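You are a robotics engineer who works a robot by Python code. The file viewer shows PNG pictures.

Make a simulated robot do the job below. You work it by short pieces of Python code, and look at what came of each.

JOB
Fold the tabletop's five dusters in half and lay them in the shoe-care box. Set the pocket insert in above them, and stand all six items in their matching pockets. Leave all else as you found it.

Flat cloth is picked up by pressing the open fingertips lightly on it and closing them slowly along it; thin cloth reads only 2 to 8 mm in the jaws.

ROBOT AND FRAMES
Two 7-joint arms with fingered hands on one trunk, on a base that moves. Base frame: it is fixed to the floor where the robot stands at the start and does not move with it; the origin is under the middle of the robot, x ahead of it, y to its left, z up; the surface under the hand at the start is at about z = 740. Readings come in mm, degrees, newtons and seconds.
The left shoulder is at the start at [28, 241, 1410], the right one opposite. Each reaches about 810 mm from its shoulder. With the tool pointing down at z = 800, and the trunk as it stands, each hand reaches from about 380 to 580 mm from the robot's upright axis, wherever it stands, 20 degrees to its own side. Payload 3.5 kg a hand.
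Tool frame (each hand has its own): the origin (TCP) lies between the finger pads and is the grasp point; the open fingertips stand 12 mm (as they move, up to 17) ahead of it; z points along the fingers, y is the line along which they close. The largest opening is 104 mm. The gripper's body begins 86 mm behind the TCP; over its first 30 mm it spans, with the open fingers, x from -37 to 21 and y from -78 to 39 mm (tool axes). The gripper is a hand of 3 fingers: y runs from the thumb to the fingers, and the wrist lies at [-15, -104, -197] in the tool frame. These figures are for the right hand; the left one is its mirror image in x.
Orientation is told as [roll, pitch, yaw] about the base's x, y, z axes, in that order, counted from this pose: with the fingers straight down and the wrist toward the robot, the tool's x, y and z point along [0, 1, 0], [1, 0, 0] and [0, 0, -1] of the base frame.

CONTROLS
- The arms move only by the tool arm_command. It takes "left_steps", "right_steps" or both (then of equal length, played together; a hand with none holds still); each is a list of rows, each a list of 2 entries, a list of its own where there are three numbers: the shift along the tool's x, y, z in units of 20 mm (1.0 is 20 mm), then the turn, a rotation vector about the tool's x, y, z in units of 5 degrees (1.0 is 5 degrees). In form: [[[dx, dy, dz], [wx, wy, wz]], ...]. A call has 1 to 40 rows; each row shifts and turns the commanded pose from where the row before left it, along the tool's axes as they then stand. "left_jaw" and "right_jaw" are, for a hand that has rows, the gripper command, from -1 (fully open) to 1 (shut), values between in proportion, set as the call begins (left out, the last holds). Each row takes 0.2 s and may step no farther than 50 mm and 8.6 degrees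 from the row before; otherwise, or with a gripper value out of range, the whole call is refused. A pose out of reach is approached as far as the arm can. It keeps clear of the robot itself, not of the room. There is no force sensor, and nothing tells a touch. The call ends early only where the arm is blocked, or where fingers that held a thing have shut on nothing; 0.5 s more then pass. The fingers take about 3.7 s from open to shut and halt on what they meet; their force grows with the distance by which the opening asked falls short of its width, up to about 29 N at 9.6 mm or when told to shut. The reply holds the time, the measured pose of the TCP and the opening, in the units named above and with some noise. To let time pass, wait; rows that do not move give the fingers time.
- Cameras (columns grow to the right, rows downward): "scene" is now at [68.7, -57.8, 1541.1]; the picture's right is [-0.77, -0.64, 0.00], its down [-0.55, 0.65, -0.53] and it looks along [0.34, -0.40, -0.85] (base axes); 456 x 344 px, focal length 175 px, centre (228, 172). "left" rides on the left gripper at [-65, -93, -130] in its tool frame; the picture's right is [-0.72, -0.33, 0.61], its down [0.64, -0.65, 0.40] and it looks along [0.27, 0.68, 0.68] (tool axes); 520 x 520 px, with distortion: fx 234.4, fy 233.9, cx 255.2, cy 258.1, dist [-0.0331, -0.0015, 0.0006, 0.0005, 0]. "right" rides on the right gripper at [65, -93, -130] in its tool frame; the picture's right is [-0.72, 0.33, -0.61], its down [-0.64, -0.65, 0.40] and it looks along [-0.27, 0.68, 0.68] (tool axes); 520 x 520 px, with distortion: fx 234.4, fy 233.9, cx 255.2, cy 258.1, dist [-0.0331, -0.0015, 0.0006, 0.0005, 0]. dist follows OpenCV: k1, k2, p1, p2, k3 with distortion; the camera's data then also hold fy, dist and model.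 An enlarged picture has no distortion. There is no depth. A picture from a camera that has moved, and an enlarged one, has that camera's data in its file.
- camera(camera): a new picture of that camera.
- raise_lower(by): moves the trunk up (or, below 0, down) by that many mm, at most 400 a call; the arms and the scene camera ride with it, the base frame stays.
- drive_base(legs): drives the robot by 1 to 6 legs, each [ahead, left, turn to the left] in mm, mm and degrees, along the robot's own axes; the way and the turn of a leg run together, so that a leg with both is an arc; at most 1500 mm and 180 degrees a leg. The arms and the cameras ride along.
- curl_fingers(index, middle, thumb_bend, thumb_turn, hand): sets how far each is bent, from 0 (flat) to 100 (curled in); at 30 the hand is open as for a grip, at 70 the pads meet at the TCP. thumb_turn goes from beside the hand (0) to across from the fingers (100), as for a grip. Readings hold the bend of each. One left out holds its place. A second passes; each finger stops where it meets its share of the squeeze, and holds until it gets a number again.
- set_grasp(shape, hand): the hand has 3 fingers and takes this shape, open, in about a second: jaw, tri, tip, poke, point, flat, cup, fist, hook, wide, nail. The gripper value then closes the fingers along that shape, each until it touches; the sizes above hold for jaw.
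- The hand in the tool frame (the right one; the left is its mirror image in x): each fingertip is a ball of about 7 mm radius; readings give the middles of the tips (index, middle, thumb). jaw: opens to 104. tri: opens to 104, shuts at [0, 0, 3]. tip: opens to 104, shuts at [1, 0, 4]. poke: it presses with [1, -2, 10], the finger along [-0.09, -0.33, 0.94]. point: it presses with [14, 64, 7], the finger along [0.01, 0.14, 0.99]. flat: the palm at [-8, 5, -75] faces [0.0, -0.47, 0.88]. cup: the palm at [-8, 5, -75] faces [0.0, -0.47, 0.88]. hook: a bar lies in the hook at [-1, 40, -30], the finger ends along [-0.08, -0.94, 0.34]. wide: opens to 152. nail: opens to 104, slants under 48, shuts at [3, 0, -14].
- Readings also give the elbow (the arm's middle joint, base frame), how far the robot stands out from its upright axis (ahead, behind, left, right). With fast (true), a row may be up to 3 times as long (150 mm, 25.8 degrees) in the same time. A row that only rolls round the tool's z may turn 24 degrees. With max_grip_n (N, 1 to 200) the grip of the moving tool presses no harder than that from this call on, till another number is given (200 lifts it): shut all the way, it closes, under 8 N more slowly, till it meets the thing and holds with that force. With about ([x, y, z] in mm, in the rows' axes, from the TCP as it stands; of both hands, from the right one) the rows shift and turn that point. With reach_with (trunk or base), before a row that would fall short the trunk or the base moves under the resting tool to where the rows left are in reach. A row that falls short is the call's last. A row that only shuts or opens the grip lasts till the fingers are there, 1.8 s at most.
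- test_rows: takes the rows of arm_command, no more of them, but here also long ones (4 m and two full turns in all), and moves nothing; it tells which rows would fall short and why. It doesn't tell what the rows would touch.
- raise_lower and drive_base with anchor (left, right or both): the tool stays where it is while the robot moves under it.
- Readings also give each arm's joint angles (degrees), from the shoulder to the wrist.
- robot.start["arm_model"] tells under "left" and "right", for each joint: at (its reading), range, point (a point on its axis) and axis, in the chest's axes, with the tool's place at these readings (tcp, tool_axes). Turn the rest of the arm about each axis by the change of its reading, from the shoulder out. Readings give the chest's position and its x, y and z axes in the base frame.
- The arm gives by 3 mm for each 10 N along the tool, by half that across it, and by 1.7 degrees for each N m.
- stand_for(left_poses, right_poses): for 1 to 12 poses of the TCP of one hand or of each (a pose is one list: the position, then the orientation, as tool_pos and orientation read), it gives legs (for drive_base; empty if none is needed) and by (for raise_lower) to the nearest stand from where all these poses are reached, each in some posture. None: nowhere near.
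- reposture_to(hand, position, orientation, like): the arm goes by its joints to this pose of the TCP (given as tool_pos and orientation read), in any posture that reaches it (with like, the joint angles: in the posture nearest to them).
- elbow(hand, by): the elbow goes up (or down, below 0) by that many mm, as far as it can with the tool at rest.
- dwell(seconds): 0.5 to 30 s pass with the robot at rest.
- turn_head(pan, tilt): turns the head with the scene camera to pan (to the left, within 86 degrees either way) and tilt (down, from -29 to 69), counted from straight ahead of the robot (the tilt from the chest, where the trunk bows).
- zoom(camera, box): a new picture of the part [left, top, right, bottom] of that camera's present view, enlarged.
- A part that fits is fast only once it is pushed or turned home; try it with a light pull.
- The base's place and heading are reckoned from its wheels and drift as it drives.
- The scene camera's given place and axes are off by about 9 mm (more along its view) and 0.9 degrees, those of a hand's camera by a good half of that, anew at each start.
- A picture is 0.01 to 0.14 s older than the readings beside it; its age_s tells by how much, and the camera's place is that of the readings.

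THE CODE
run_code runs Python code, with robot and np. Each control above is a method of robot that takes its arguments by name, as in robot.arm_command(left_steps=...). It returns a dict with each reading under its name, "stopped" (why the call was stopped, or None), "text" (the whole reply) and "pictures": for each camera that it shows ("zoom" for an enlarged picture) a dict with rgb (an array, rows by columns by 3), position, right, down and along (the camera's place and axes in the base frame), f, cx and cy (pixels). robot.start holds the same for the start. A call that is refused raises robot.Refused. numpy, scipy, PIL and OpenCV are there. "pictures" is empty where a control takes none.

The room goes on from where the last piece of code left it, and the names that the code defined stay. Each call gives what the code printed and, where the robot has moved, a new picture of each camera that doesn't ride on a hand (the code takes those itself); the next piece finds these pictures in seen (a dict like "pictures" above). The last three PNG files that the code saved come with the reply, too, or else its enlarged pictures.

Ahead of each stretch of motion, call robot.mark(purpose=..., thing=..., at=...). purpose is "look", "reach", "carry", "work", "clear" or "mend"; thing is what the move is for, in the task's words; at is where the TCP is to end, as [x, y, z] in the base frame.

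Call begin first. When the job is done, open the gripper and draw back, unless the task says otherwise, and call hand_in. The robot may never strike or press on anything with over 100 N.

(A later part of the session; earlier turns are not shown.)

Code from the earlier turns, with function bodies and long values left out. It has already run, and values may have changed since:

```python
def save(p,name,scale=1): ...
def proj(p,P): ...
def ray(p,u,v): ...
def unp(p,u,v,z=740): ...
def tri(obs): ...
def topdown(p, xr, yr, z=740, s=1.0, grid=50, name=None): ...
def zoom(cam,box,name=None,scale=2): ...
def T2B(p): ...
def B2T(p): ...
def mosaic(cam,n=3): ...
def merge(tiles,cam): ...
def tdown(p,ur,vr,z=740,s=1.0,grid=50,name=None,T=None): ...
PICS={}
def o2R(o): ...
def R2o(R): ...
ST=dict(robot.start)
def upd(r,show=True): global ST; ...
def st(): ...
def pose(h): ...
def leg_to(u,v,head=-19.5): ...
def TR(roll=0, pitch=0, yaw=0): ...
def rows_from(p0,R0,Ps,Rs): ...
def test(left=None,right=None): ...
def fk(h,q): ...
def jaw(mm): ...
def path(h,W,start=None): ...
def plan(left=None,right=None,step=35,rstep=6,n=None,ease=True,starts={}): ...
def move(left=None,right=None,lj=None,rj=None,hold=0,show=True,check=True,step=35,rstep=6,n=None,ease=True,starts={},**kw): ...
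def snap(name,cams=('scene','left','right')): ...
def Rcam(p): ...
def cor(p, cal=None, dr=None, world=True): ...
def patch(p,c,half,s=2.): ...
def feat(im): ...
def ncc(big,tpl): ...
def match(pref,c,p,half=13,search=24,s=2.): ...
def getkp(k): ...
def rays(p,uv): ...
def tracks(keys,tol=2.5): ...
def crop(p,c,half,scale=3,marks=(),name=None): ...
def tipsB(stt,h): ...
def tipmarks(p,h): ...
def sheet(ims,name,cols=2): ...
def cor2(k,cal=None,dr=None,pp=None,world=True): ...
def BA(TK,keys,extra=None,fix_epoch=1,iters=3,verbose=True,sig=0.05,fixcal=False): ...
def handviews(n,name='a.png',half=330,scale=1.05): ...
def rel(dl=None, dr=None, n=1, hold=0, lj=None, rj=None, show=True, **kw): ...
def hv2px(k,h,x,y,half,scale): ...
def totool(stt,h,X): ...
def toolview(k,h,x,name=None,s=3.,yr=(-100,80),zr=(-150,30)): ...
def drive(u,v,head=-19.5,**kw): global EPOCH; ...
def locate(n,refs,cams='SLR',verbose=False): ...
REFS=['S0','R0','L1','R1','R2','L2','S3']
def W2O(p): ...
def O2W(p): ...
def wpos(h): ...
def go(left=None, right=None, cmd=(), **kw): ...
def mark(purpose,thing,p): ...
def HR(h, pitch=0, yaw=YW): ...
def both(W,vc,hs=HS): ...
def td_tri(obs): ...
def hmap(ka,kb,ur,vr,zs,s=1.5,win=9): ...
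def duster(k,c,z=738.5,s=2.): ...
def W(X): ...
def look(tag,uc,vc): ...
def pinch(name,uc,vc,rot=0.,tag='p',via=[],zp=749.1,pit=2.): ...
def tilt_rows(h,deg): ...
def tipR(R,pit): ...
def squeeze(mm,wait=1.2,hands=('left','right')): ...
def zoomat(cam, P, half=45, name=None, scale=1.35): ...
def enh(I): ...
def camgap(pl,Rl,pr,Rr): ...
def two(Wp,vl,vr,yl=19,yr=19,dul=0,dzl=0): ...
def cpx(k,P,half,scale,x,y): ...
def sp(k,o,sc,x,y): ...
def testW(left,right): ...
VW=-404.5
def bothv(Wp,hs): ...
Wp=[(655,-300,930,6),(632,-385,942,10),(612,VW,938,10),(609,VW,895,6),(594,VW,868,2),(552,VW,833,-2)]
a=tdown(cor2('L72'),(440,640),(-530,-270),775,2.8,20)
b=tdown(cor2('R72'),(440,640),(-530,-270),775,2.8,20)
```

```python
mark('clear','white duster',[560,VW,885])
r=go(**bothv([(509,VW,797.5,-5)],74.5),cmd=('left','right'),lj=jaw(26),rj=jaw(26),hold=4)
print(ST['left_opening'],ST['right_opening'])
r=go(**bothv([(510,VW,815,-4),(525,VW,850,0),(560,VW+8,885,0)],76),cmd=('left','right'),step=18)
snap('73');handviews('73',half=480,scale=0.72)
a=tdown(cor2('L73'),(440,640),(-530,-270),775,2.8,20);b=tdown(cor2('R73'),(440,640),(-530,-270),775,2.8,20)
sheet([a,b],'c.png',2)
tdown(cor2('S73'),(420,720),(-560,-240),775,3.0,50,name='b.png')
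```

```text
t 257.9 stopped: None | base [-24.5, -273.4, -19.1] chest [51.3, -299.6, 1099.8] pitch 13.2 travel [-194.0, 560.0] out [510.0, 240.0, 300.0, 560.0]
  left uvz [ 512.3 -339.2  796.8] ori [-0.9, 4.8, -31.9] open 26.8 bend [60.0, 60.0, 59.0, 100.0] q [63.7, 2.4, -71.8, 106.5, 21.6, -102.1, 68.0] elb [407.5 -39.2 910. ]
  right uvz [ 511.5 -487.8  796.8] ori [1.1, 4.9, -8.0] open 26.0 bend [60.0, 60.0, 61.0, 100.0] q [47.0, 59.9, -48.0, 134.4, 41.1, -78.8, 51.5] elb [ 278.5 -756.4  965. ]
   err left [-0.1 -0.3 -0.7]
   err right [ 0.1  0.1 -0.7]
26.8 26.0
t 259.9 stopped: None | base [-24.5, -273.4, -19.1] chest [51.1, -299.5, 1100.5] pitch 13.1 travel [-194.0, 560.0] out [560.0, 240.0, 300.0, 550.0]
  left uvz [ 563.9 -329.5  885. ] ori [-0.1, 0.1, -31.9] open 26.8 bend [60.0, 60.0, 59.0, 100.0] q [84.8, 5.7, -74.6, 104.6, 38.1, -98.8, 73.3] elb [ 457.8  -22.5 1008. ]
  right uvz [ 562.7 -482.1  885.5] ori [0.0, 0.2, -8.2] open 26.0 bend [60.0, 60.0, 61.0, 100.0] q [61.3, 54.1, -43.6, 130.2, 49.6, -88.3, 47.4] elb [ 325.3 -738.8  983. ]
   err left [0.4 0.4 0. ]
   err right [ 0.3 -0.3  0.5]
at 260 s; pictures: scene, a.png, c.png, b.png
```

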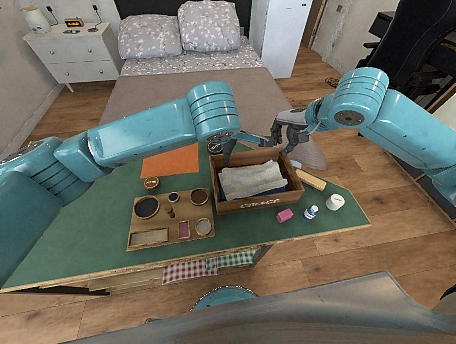

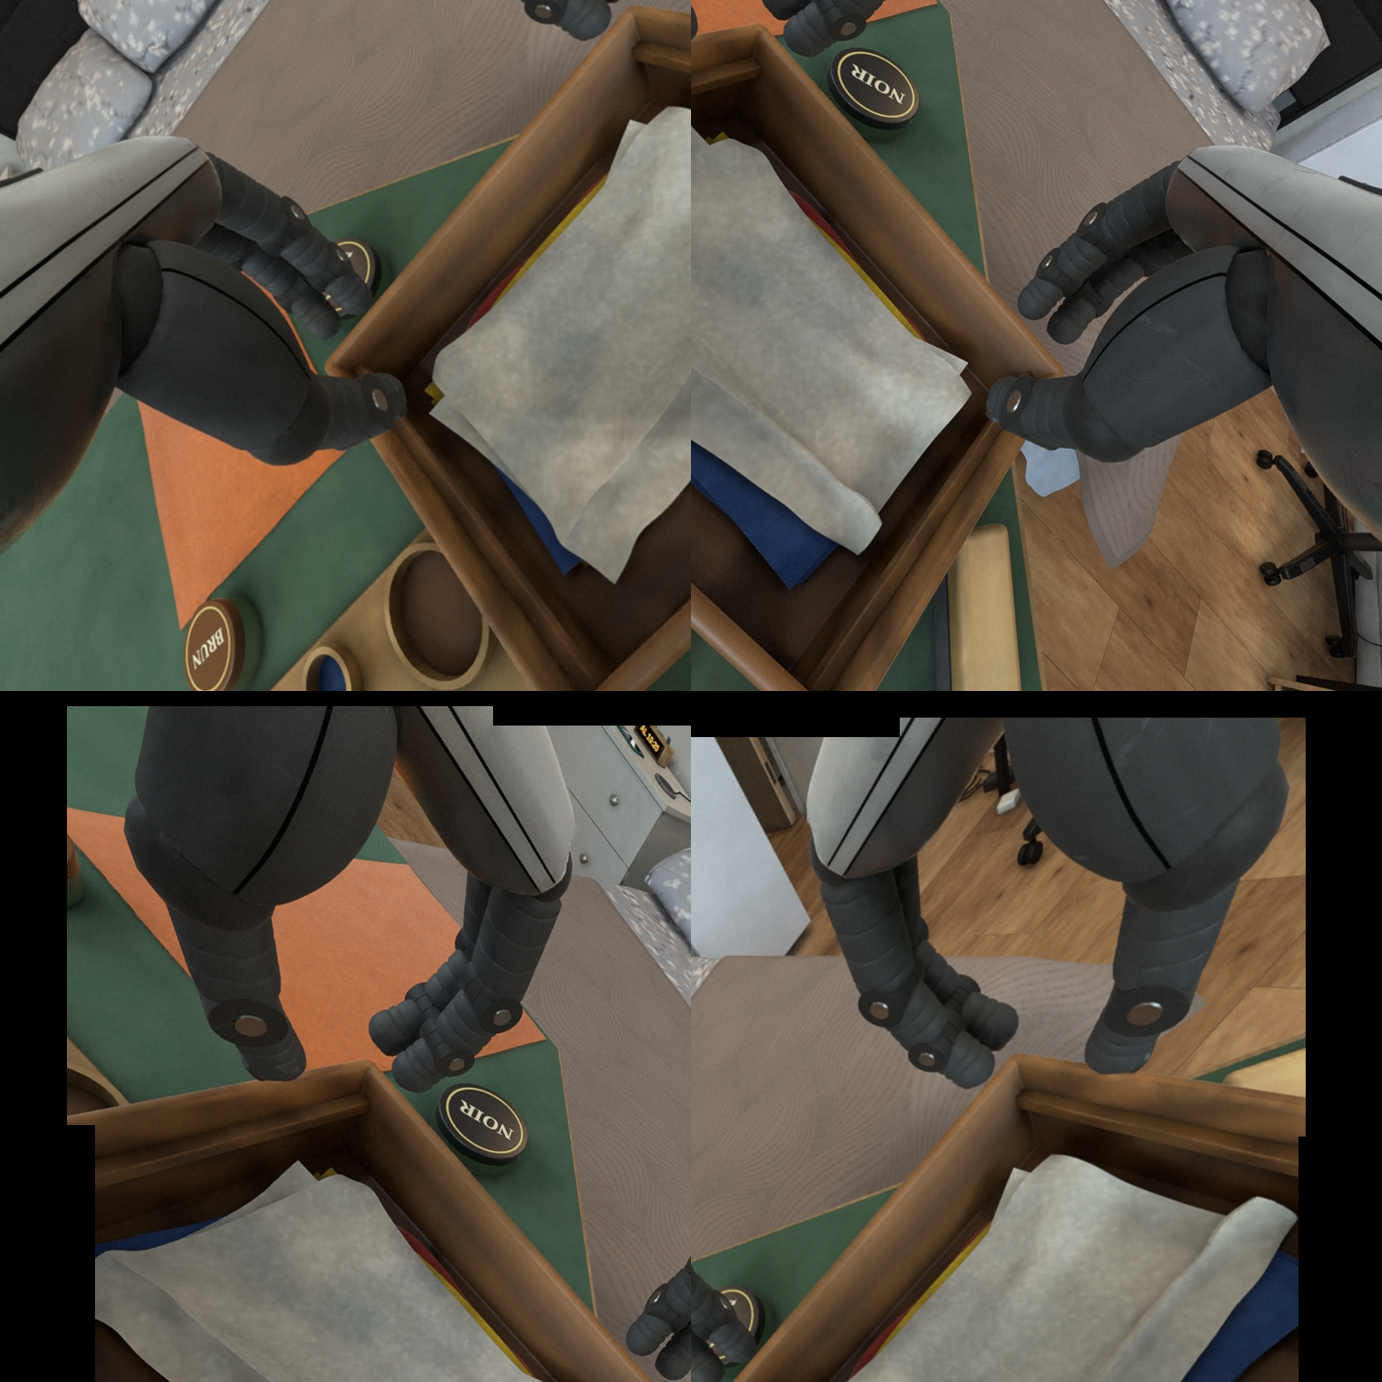

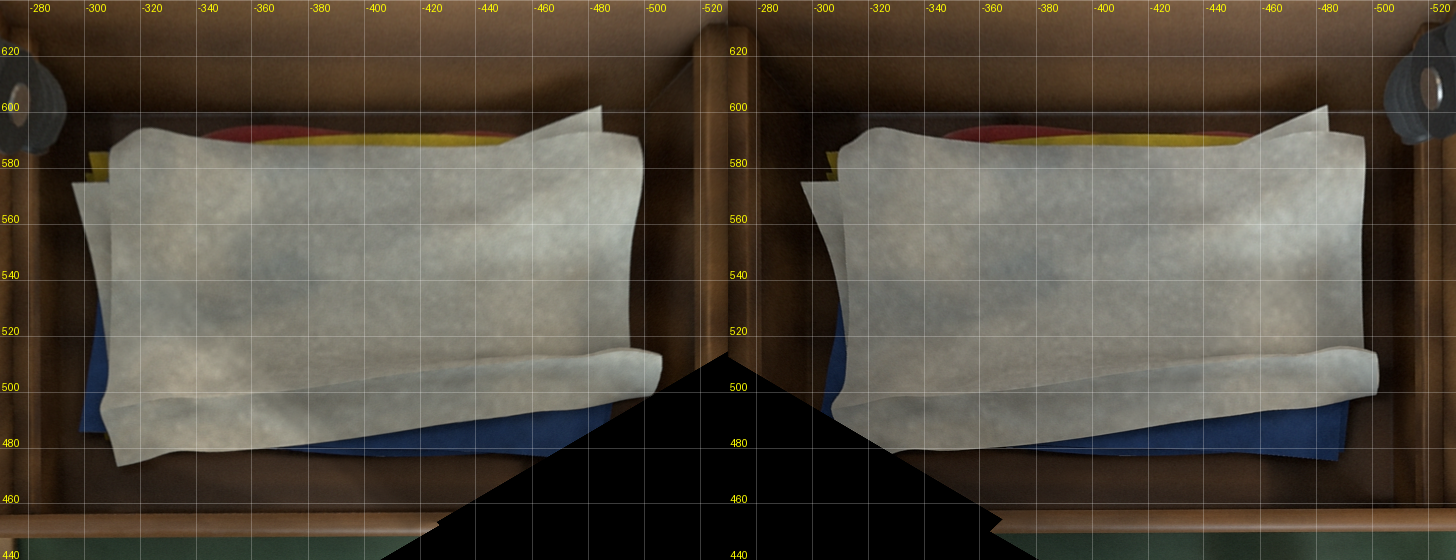

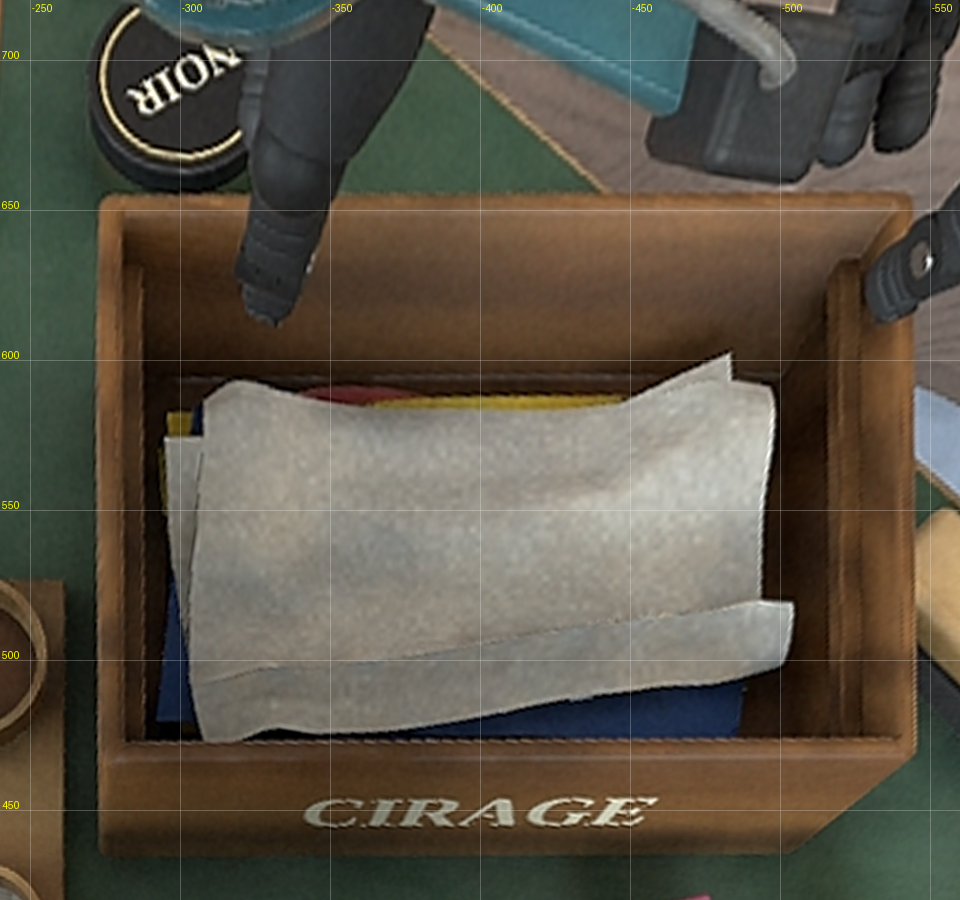

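```python
def cc(img,x,y): # c.png coordinates
    return (640-y/2.8,-270-(x-(728 if img else 0))/2.8,775)
def sc(x,y): return (720-y/3,-240-x/3,775)
for nm,l,r_,s in(('roll top right',(661,355),(1376,353),(793,603)),('roll near right',(653,396),(1378,394),(783,666)),('bot far right',(601,105),(1327,105),(731,352)),('top far right',(638,138),(1364,137),(772,386)),('bot far left',(72,182),(801,182),(165,437)),('fold left',(100,408),(831,408),(192,683))):
    X,res=td_tri([('L73',*cc(0,*l)),('R73',*cc(1,*r_)),('S73',*sc(*s))]);print(nm,X,res)
zs=np.arange(755,800,0.5)
Hm,Cm=hmap('L73','R73',(470,610),(-510,-290),zs,s=2.5,win=5)
vs=list(range(-310,-500,-15))
print('     ',' '.join('%6d'%v for v in vs))
for u in range(590,475,-6):
    r=int((610-u)*2.5)
    print(u,' ',' '.join(('%6.1f'%Hm[r,int((-290-v)*2.5)]) if Cm[r,int((-290-v)*2.5)]>0.45 else '     .' for v in vs))
q=cor2('R73');c=proj(q,T2B([505,-490,780]))[0];a,_=crop(PICS['R73'],c,130,2.6)
q=cor2('S73');c=proj(q,T2B([505,-490,780]))[0];b,_=crop(PICS['S73'],c,60,5.6)
sheet([a,b],'a.png')
```

```text
roll top right [ 509.6 -496.4  791.1] [0.4 0.3 0.4]
roll near right [ 498.9 -502.5  774.2] [1.1 0.5 1. ]
bot far right [ 601.6 -483.5  776.4] [0.4 0.1 0.5]
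top far right [ 589.4 -496.3  777.6] [0.2 0.2 0.2]
bot far left [ 575.9 -295.1  773. ] [0.1 0.1 0.1]
fold left [ 495.1 -304.4  770. ] [0.  0.1 0. ]
        -310   -325   -340   -355   -370   -385   -400   -415   -430   -445   -460   -475   -490
590    771.5  794.5  794.0  793.5  786.0  788.5  783.5  781.0  770.5  770.0  772.0  778.0  777.0
584    773.5  769.0  798.5  763.0  757.5  798.5  795.0  791.5  791.5  792.0  770.5  788.5  779.5
578    773.5  769.5  762.0  760.5  758.0  756.0  792.5  798.5  798.5  789.0  771.0  777.5  782.5
572    777.0  770.0  765.0  759.5  757.0  756.0  756.5  758.0  799.5  761.5  769.5  780.0  783.0
566    767.0  763.5  761.0  758.0  756.5  757.0  759.0  758.5  761.5  767.0  771.0  778.5  780.5
560    766.0  764.0  760.0  756.5  756.0  756.5  758.0  761.0  763.0  765.5  772.5  772.5  778.0
554    765.5  761.0  759.5  755.0  755.0  757.0  758.5  760.0  762.5  766.0  765.5  766.5  772.0
548    762.5  762.5  755.5  757.5  755.0  755.0  757.5  757.0  758.5  759.5  762.5  764.0  768.5
542    758.5  756.5  755.0  755.0  755.0  773.0  756.0  756.5  755.0  757.5  760.0  764.0  768.0
536    758.5  756.5  756.0  755.5  755.0  755.0  755.0  755.0  756.5  755.5  757.0  762.0  764.5
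530    757.0  755.5  755.0  759.5  755.0  755.0  755.0  755.0  755.0  756.5  759.5  762.0  763.0
524    758.0  759.0  755.0  755.0  756.5  755.0  755.0  756.5  756.0  760.5  760.5  763.0  766.5
518    758.0  757.0  759.5  761.0  757.5  758.0  756.0  756.5  758.0  760.5  762.5  761.0  772.0
512    759.0  762.0  760.5      .  761.5  762.5  773.5  778.0  777.0  780.0  783.0  790.5  784.0
506    762.5      .  763.5  767.0      .  774.0  778.0  784.0  794.0  799.5  799.0  778.0  789.5
500    767.0  774.5  776.0  777.5  764.0  776.5  772.0  776.0  798.0  774.5  774.0  774.5  777.0
494    770.5  771.0  771.0  769.0  799.5  796.5  769.0  769.0  773.0  772.5  778.5  781.0  792.0
488        .  769.0  768.0  765.5  766.0  765.5  769.0  778.5  781.0  783.5  792.5  786.0      .
482        .      .  772.0  770.0  777.5  778.0  778.5  777.5  770.0  760.0  762.5  755.0      .
476        .      .  793.0  787.5  790.0  756.5  766.0  774.5  776.0  788.0  755.0  757.0      .
at 260 s; pictures: a.png
```

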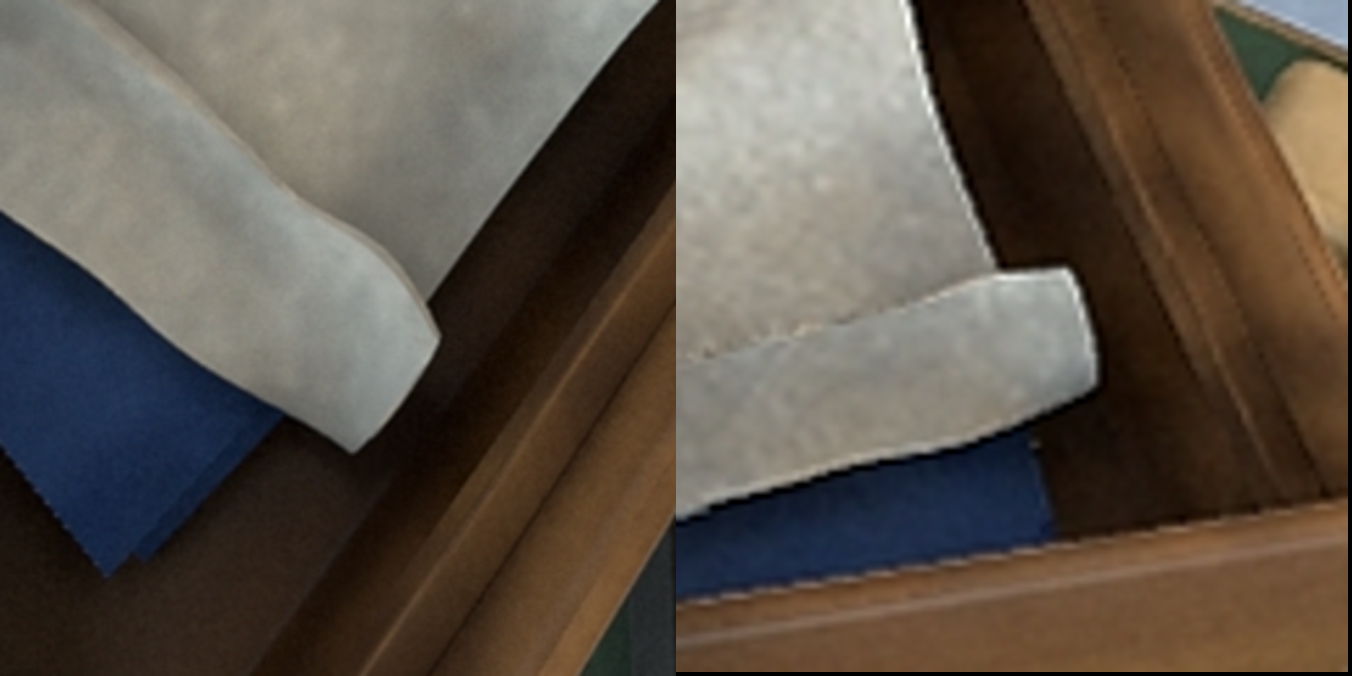

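```python
mark('work','white duster',[494,-468,778])
Rw=[([540,-470,815],HR('right',-4,8)),([528,-468,783],HR('right',-8,8)),([508,-468,781],HR('right',-12,8)),([495,-468,778],HR('right',-12,8))]
Lw=[([590,-270,885],HR('left',0)),([610,-235,880],HR('left',0)),([630,-205,875],HR('left',0)),([645,-185,870],HR('left',0))]
r=go(left=Lw,right=Rw,cmd=('left','right'),rj=jaw(10),step=16)
print(wpos('right'))
mark('clear','white duster',[560,-440,880])
r=go(right=[([499,-468,810],HR('right',-8,8)),([520,-460,850],HR('right',0,10)),([560,-440,880],HR('right',0,12))],cmd=('right',),step=22)
snap('74')
b=tdown(cor2('R74'),(440,640),(-530,-270),775,3,20);a=tdown(cor2('S74'),(440,640),(-530,-270),775,3,20)
sheet([a,b],'c.png',2)
```

```text
t 262.9 stopped: None | base [-24.5, -273.4, -19.1] chest [51.3, -299.6, 1099.6] pitch 13.2 travel [-194.0, 560.0] out [640.0, 240.0, 420.0, 550.0]
  left uvz [ 649.6 -194.7  869.2] ori [-0.1, 0.1, -31.9] open 26.8 bend [60.0, 60.0, 59.0, 100.0] q [82.6, 27.3, -69.4, 102.9, 43.4, -83.5, 55.9] elb [ 434.2   89.  1006. ]
  right uvz [ 497.5 -477.3  778.3] ori [1.9, 11.9, -11.8] open 11.6 bend [67.0, 67.0, 65.0, 100.0] q [48.7, 55.5, -50.9, 131.7, 43.4, -85.2, 55.2] elb [ 292.4 -741.9  952. ]
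   err left [ 0.   0.2 -0.8]
   err right [ 0.  -0.5  0.3]
[ 495.  -468.5  778.3]
t 265.0 stopped: None | base [-24.5, -273.4, -19.1] chest [51.2, -299.7, 1099.6] pitch 13.2 travel [-194.0, 560.0] out [640.0, 240.0, 420.0, 520.0]
  left uvz [ 649.4 -195.2  869.5] ori [-0.1, 0.1, -31.9] open 26.8 bend [60.0, 60.0, 59.0, 100.0] q [82.7, 27.2, -69.4, 103.0, 43.4, -83.6, 56.0] elb [ 434.2   89.  1006. ]
  right uvz [ 563.1 -449.5  880.3] ori [0.1, 0.1, -8.2] open 11.6 bend [67.0, 67.0, 65.0, 100.0] q [62.8, 47.6, -46.6, 130.1, 45.4, -92.3, 50.5] elb [ 347.3 -714.   968. ]
   err right [ 0.5 -0.2  0.3]
at 265 s; pictures: scene, c.png
```

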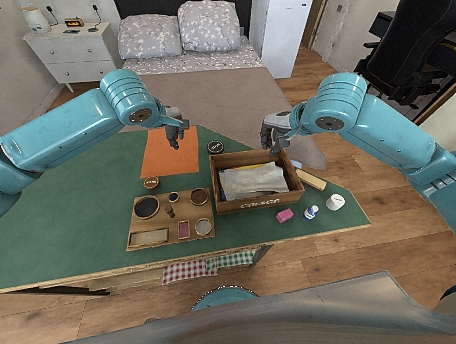

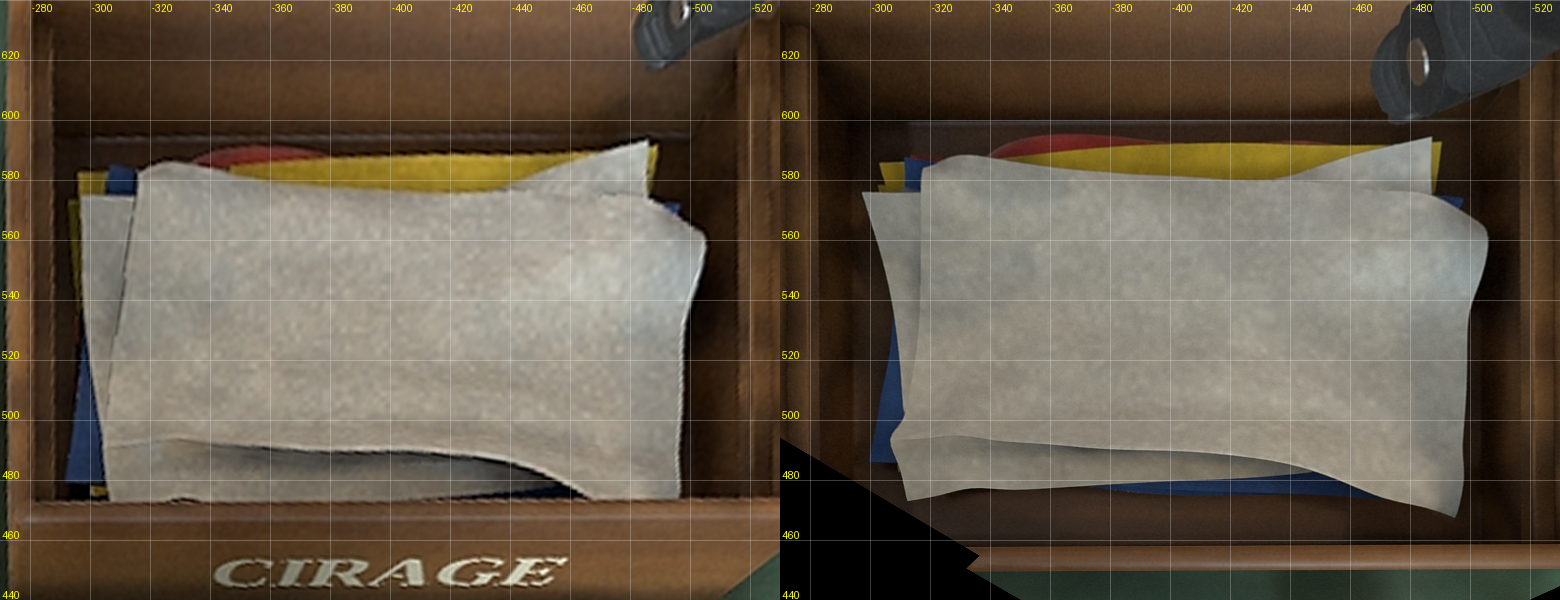

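```python
def c2(img,x,y): return (640-y/3,-270-(x-(780 if img else 0))/3,775)
for nm,s,r_ in(('bot far right',(648,141),(1431,137)),('top far right',(706,240),(1488,237)),('top far right b',(650,198),(1432,195)),('bot far left',(82,196),(862,192)),('top far left',(137,172),(921,168)),('fold left',(103,443),(890,440))):
    X,res=td_tri([('S74',*c2(0,*s)),('R74',*c2(1,*r_))]);print(nm,X,res)
ims=[]
for P in([570,-490,775],[575,-310,775],[485,-470,770],[485,-330,770]):
    q=cor2('R74');c=proj(q,T2B(P))[0];a,_=crop(PICS['R74'],c,150,2.2);ims.append(a)
sheet(ims,'a.png')
```

```text
bot far right [ 599.7 -490.4  766.1] [0.1 0.1]
top far right [ 562.9 -507.8  770.8] [0.2 0.2]
top far right b [ 577.7 -489.3  769.8] [0.1 0.1]
bot far left [ 575.9 -297.2  774.1] [0.5 0.5]
top far left [ 585.7 -316.   771.4] [0.3 0.3]
fold left [ 494.3 -304.9  770.8] [0.3 0.3]
at 265 s; pictures: a.png
```

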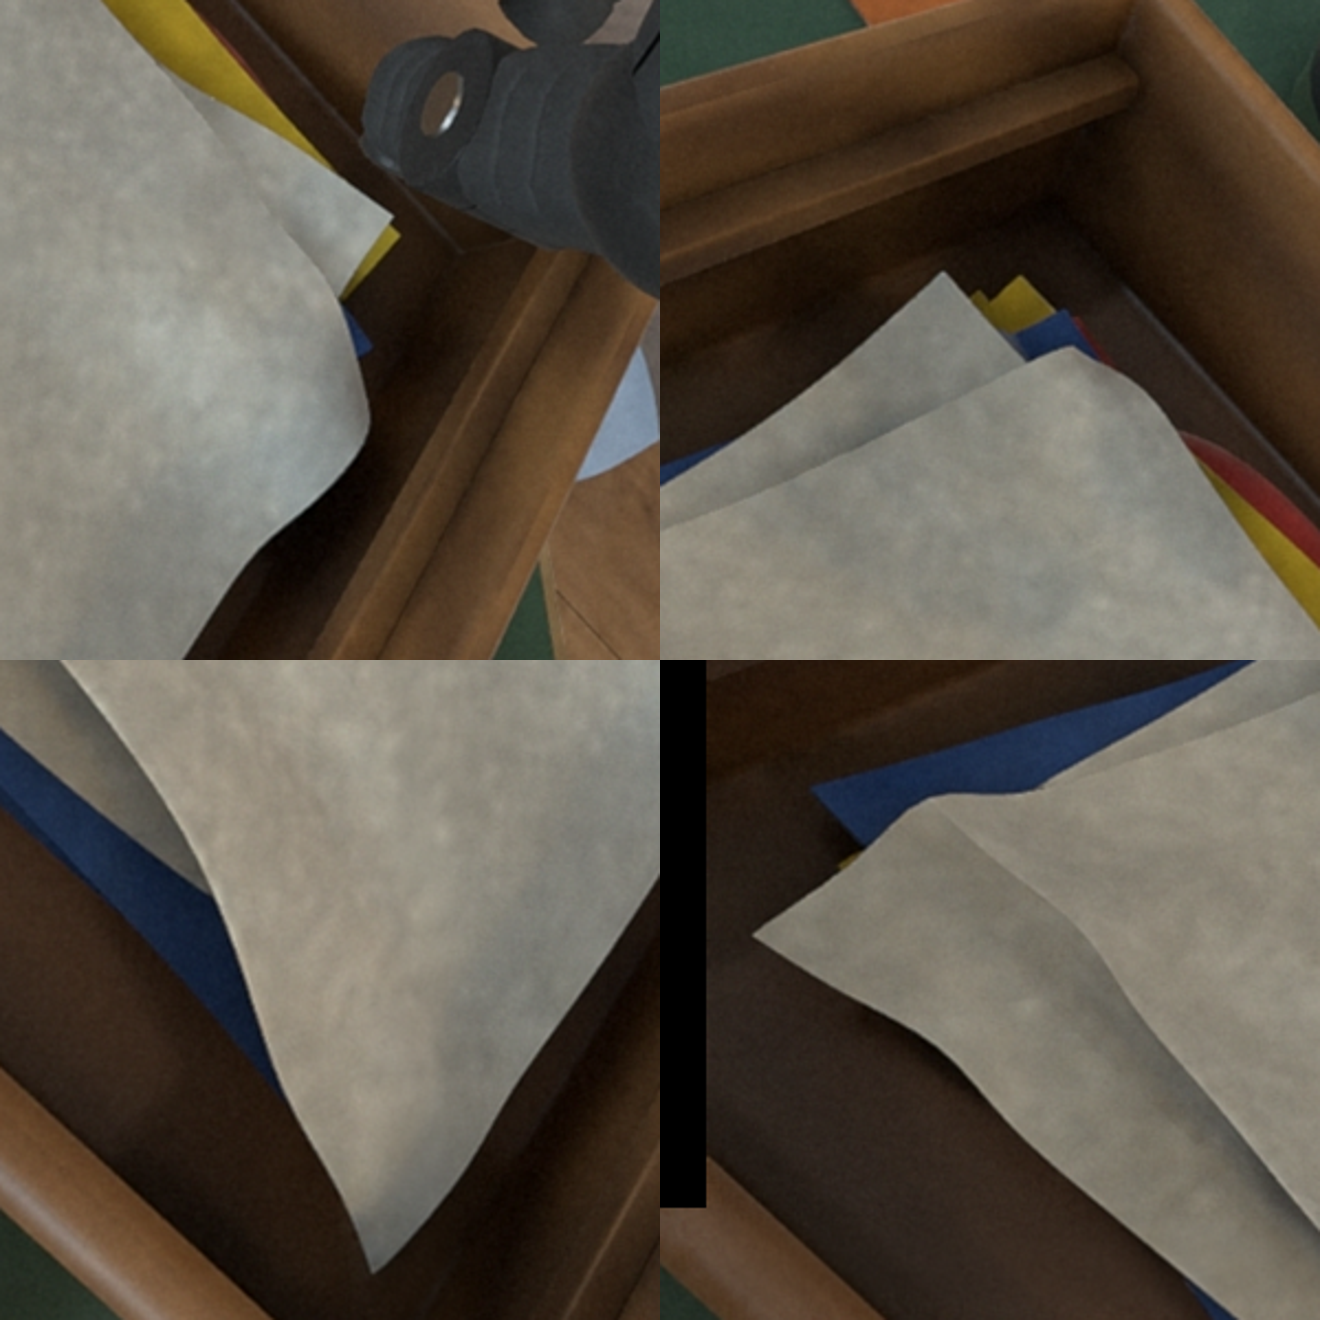

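```python
mark('work','white duster',[568,-336,772])
Rw=[([566,-375,830],HR('right',0,8)),([566,-352,790],HR('right',0,5)),([566,-351,771.5],HR('right',0,5))]
r=go(right=Rw,cmd=('right',),step=18)
r=go(right=[([568,-335,771.5],HR('right',0,5))],cmd=('right',),step=6)
print(wpos('right'))
mark('clear','white duster',[580,-335,870])
r=go(right=[([568,-335,800],HR('right',0,5)),([575,-338,865],HR('right',0,10))],cmd=('right',),step=22)
snap('75')
b=tdown(cor2('R75'),(440,640),(-530,-270),772,3,20);a=tdown(cor2('S75'),(440,640),(-530,-270),772,3,20)
sheet([a,b],'c.png',2)
a=tdown(cor2('L75'),(600,890),(-260,-10),738.5,2.8,20);b=tdown(cor2('S75'),(600,890),(-260,-10),738.5,2.8,20)
sheet([a,b],'b.png',2)
```

```text
t 267.6 stopped: None | base [-24.5, -273.4, -19.1] chest [51.3, -299.7, 1099.6] pitch 13.2 travel [-194.0, 560.0] out [640.0, 240.0, 420.0, 440.0]
  left uvz [ 649.3 -195.1  869.7] ori [-0.1, 0.1, -31.9] open 26.8 bend [60.0, 60.0, 59.0, 100.0] q [82.7, 27.3, -69.4, 103.1, 43.4, -83.6, 56.0] elb [ 434.2   89.  1006. ]
  right uvz [ 569.3 -360.8  771.5] ori [-0.2, 0.0, -14.7] open 11.6 bend [67.0, 67.0, 65.0, 100.0] q [56.4, 30.4, -62.9, 118.5, 20.2, -90.9, 62.7] elb [ 364.5 -636.9  905. ]
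   err right [-0.  -0.4  0. ]
t 269.1 stopped: None | base [-24.5, -273.4, -19.1] chest [50.9, -299.6, 1099.7] pitch 13.2 travel [-194.0, 560.0] out [640.0, 240.0, 420.0, 420.0]
  left uvz [ 649.1 -195.1  869.9] ori [-0.1, 0.1, -31.9] open 26.8 bend [60.0, 60.0, 59.0, 100.0] q [82.7, 27.3, -69.4, 103.1, 43.4, -83.6, 56.0] elb [ 434.2   89.  1006. ]
  right uvz [ 571.2 -344.9  771.9] ori [-0.2, -0.1, -14.8] open 11.2 bend [67.0, 67.0, 65.0, 100.0] q [57.1, 27.3, -63.6, 116.6, 19.2, -92.1, 63.1] elb [ 370.9 -621.9  902. ]
   err right [-0.2 -0.5  0.4]
[ 567.8 -335.5  771.9]
t 270.9 stopped: None | base [-24.5, -273.4, -19.1] chest [51.4, -299.7, 1099.4] pitch 13.2 travel [-194.0, 560.0] out [640.0, 240.0, 420.0, 430.0]
  left uvz [ 649.3 -195.1  869.8] ori [-0.1, 0.1, -31.9] open 26.8 bend [60.0, 60.0, 59.0, 100.0] q [82.7, 27.3, -69.3, 103.1, 43.4, -83.7, 56.0] elb [ 434.2   89.  1006. ]
  right uvz [ 578.4 -347.8  865.9] ori [0.0, -0.2, -9.8] open 12.0 bend [67.0, 66.0, 65.0, 100.0] q [67.5, 27.3, -56.7, 121.2, 33.2, -100.1, 57.7] elb [ 403.1 -623.2  945. ]
   err right [-0.  -0.4  0.9]
at 271 s; pictures: scene, c.png, b.png
```

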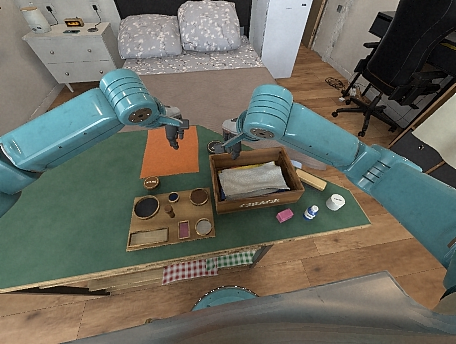

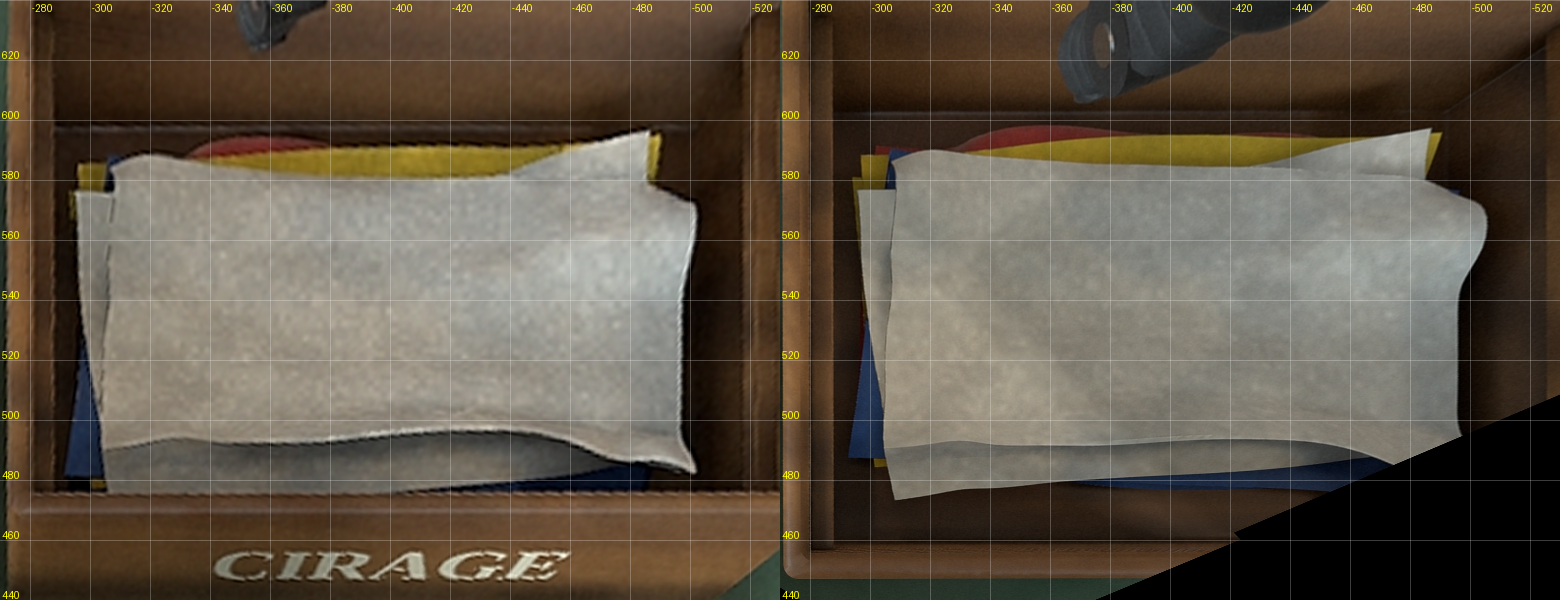

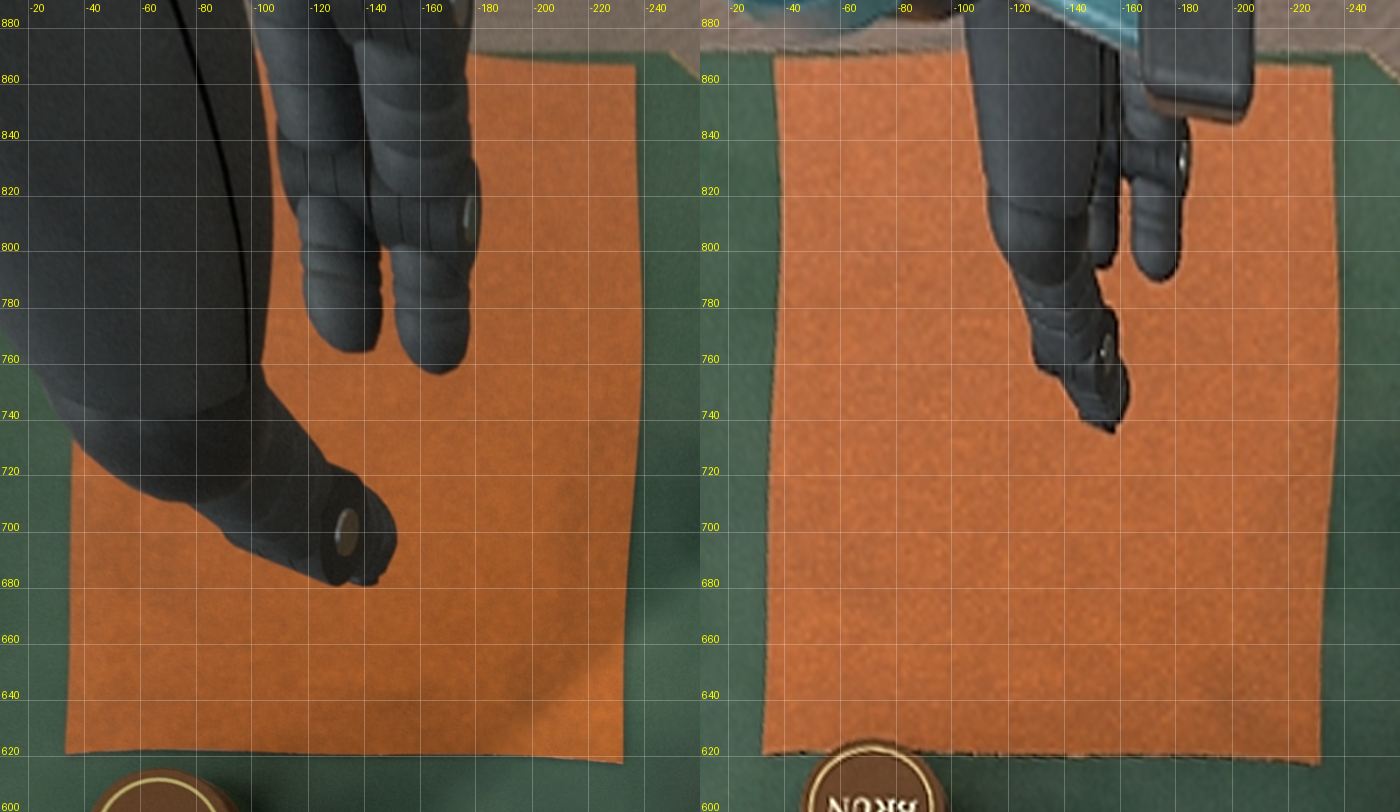

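```python
mark('reach','orange duster',[745,-136.5,750])
RLo=tipR(HR('left',0,13),0.1);RRo=tipR(HR('right',0,11),0.1)
r=go(left=[([720,-85,845],HR('left',0,13)),([746.3,-60.7,790],RLo),([746.3,-60.7,764],RLo)],
     right=[([690,-240,850],HR('right',0,11)),([743.4,-212.5,790],RRo),([743.4,-212.5,764],RRo)],lj=jaw(54),rj=jaw(54),step=25)
print(wpos('left'),wpos('right'),ST['left_opening'],ST['right_opening'],ST['left_fingertips'],ST['right_fingertips'])
snap('76')
a=tdown(cor2('L76'),(600,890),(-260,-10),738.5,2.8,20);b=tdown(cor2('R76'),(600,890),(-260,-10),738.5,2.8,20)
sheet([a,b],'b.png',2)
```

```text
t 274.1 stopped: None | base [-24.5, -273.4, -19.1] chest [51.3, -299.6, 1099.7] pitch 13.2 travel [-194.0, 560.0] out [760.0, 240.0, 450.0, 300.0]
  left uvz [752.2 -71.7 764.1] ori [-0.1, -0.2, -32.9] open 52.8 bend [49.0, 49.0, 51.0, 100.0] q [75.6, 31.6, -68.2, 71.8, 49.4, -54.7, 28.3] elb [412.9 110.2 979. ]
  right uvz [ 748.  -223.5  762.5] ori [-0.1, 0.4, -8.8] open 52.8 bend [50.0, 49.0, 50.0, 100.0] q [82.2, -5.8, -76.7, 44.4, 38.8, -57.9, 46.5] elb [ 447.4 -448.4  995. ]
   err left [ 0.5 -0.3  0.1]
   err right [ 0.3 -0.4 -1.5]
[746.8 -61.  764.1] [ 743.7 -212.9  762.5] 52.8 52.8 [[-5.6, 34.2, 3.6], [10.7, 34.5, 3.9], [0.7, -34.1, 3.0]] [[5.9, 34.2, 3.9], [-10.7, 34.7, 4.7], [-0.2, -35.0, 2.6]]
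at 274 s; pictures: scene, b.png
```

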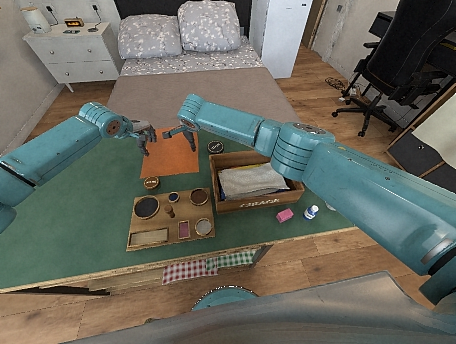

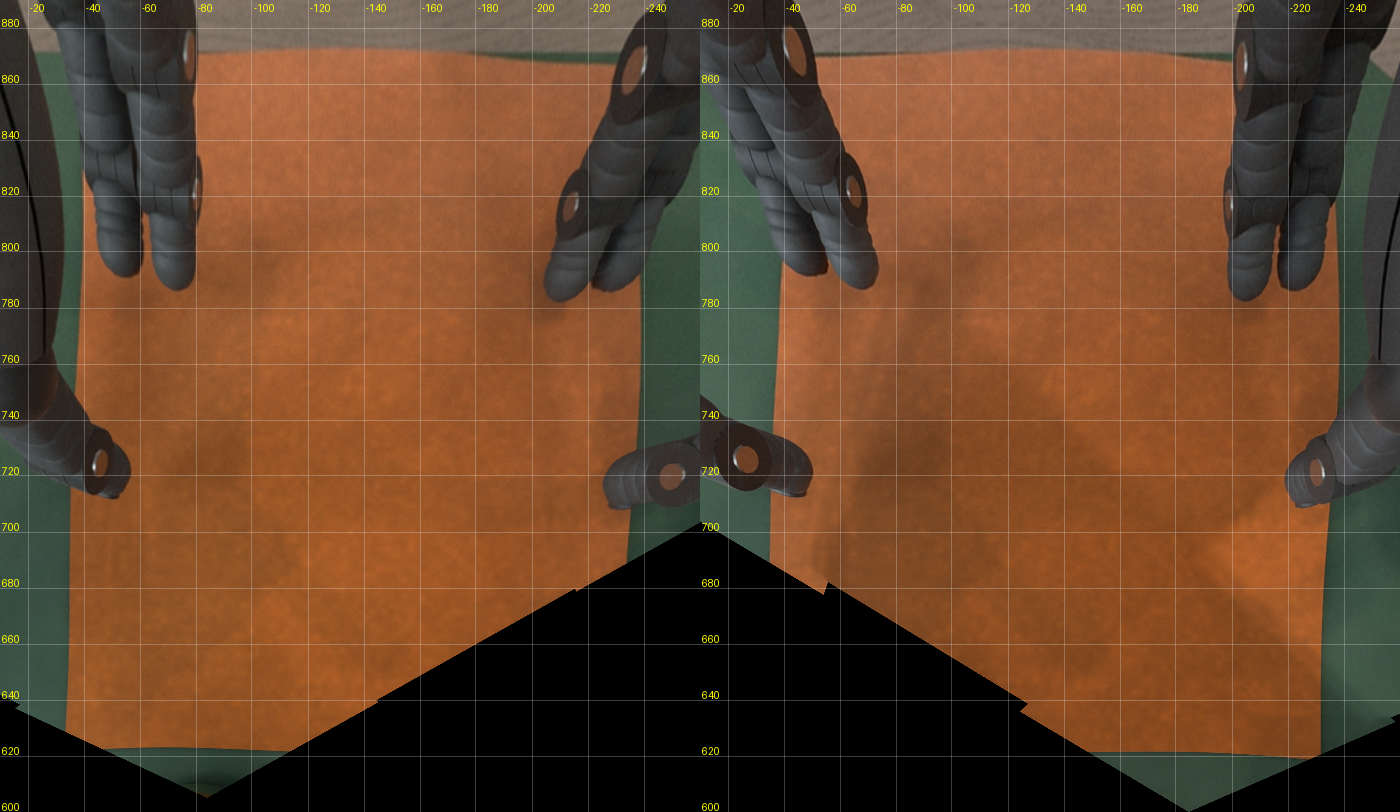

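```python
mark('work','orange duster',[745,-136.5,750])
r=go(left=[([746.7,-60.8,749.8],RLo)],right=[([743.7,-212.7,749.6],RRo)],step=8)
print(wpos('left'),wpos('right'))
squeeze(0,0)
print(wpos('left'),wpos('right'),ST['left_opening'],ST['right_opening'],ST['left_bend'],ST['right_bend'])
snap('77');handviews('77')
a=tdown(cor2('L77'),(600,890),(-260,-10),738.5,2.8,20);b=tdown(cor2('R77'),(600,890),(-260,-10),738.5,2.8,20)
sheet([a,b],'b.png',2)
```

```text
t 275.0 stopped: None | base [-24.5, -273.4, -19.1] chest [50.8, -299.5, 1099.4] pitch 13.2 travel [-194.0, 560.0] out [760.0, 240.0, 450.0, 300.0]
  left uvz [752.8 -71.3 752.5] ori [0.4, -0.1, -32.8] open 52.4 bend [50.0, 50.0, 51.0, 100.0] q [74.9, 30.7, -68.6, 70.1, 48.7, -53.6, 27.9] elb [413.3 106.  975. ]
  right uvz [ 748.4 -223.   752.4] ori [0.4, -0.1, -9.4] open 52.8 bend [50.0, 50.0, 50.0, 100.0] q [82.8, -5.9, -81.0, 43.1, 41.1, -55.1, 49.0] elb [ 447.9 -447.1  995. ]
   err left [0.7 0.2 2.7]
   err right [0.3 0.4 2.8]
[747.4 -60.6 752.5] [ 744.  -212.3  752.4]
t 278.8 stopped: stopped in row 1 (right hand): the held thing left the tool; the commanded pose is now the measured one | base [-24.5, -273.4, -19.1] chest [51.0, -299.7, 1099.3] pitch 13.2 travel [-193.0, 561.0] out [740.0, 240.0, 450.0, 300.0]
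  left uvz [751.7 -72.4 753.4] ori [0.4, 0.3, -32.8] open 0.0 bend [69.0, 72.0, 70.0, 100.0] q [75.1, 30.7, -68.6, 70.4, 48.8, -54.1, 28.0] elb [414.2 106.4 975. ]
  right uvz [ 748.5 -223.3  753.2] ori [0.0, -0.2, -9.3] open 0.0 bend [67.0, 66.0, 32.0, 100.0] q [82.9, -5.9, -81.1, 43.5, 40.7, -55.5, 49.2] elb [ 447.9 -447.1  996. ]
  tips [[-7.3, 4.2, 5.0], [10.6, -0.8, 4.0], [-1.1, -6.0, 4.9]] [[7.2, 5.0, 5.1], [-11.0, 11.8, 5.0], [-2.4, -3.3, 5.0]]
[746.3 -61.8 753.4] [ 744.1 -212.6  753.2] 0.0 0.0 [69.0, 72.0, 70.0, 100.0] [67.0, 66.0, 32.0, 100.0]
at 279 s; pictures: scene, a.png, b.png
```

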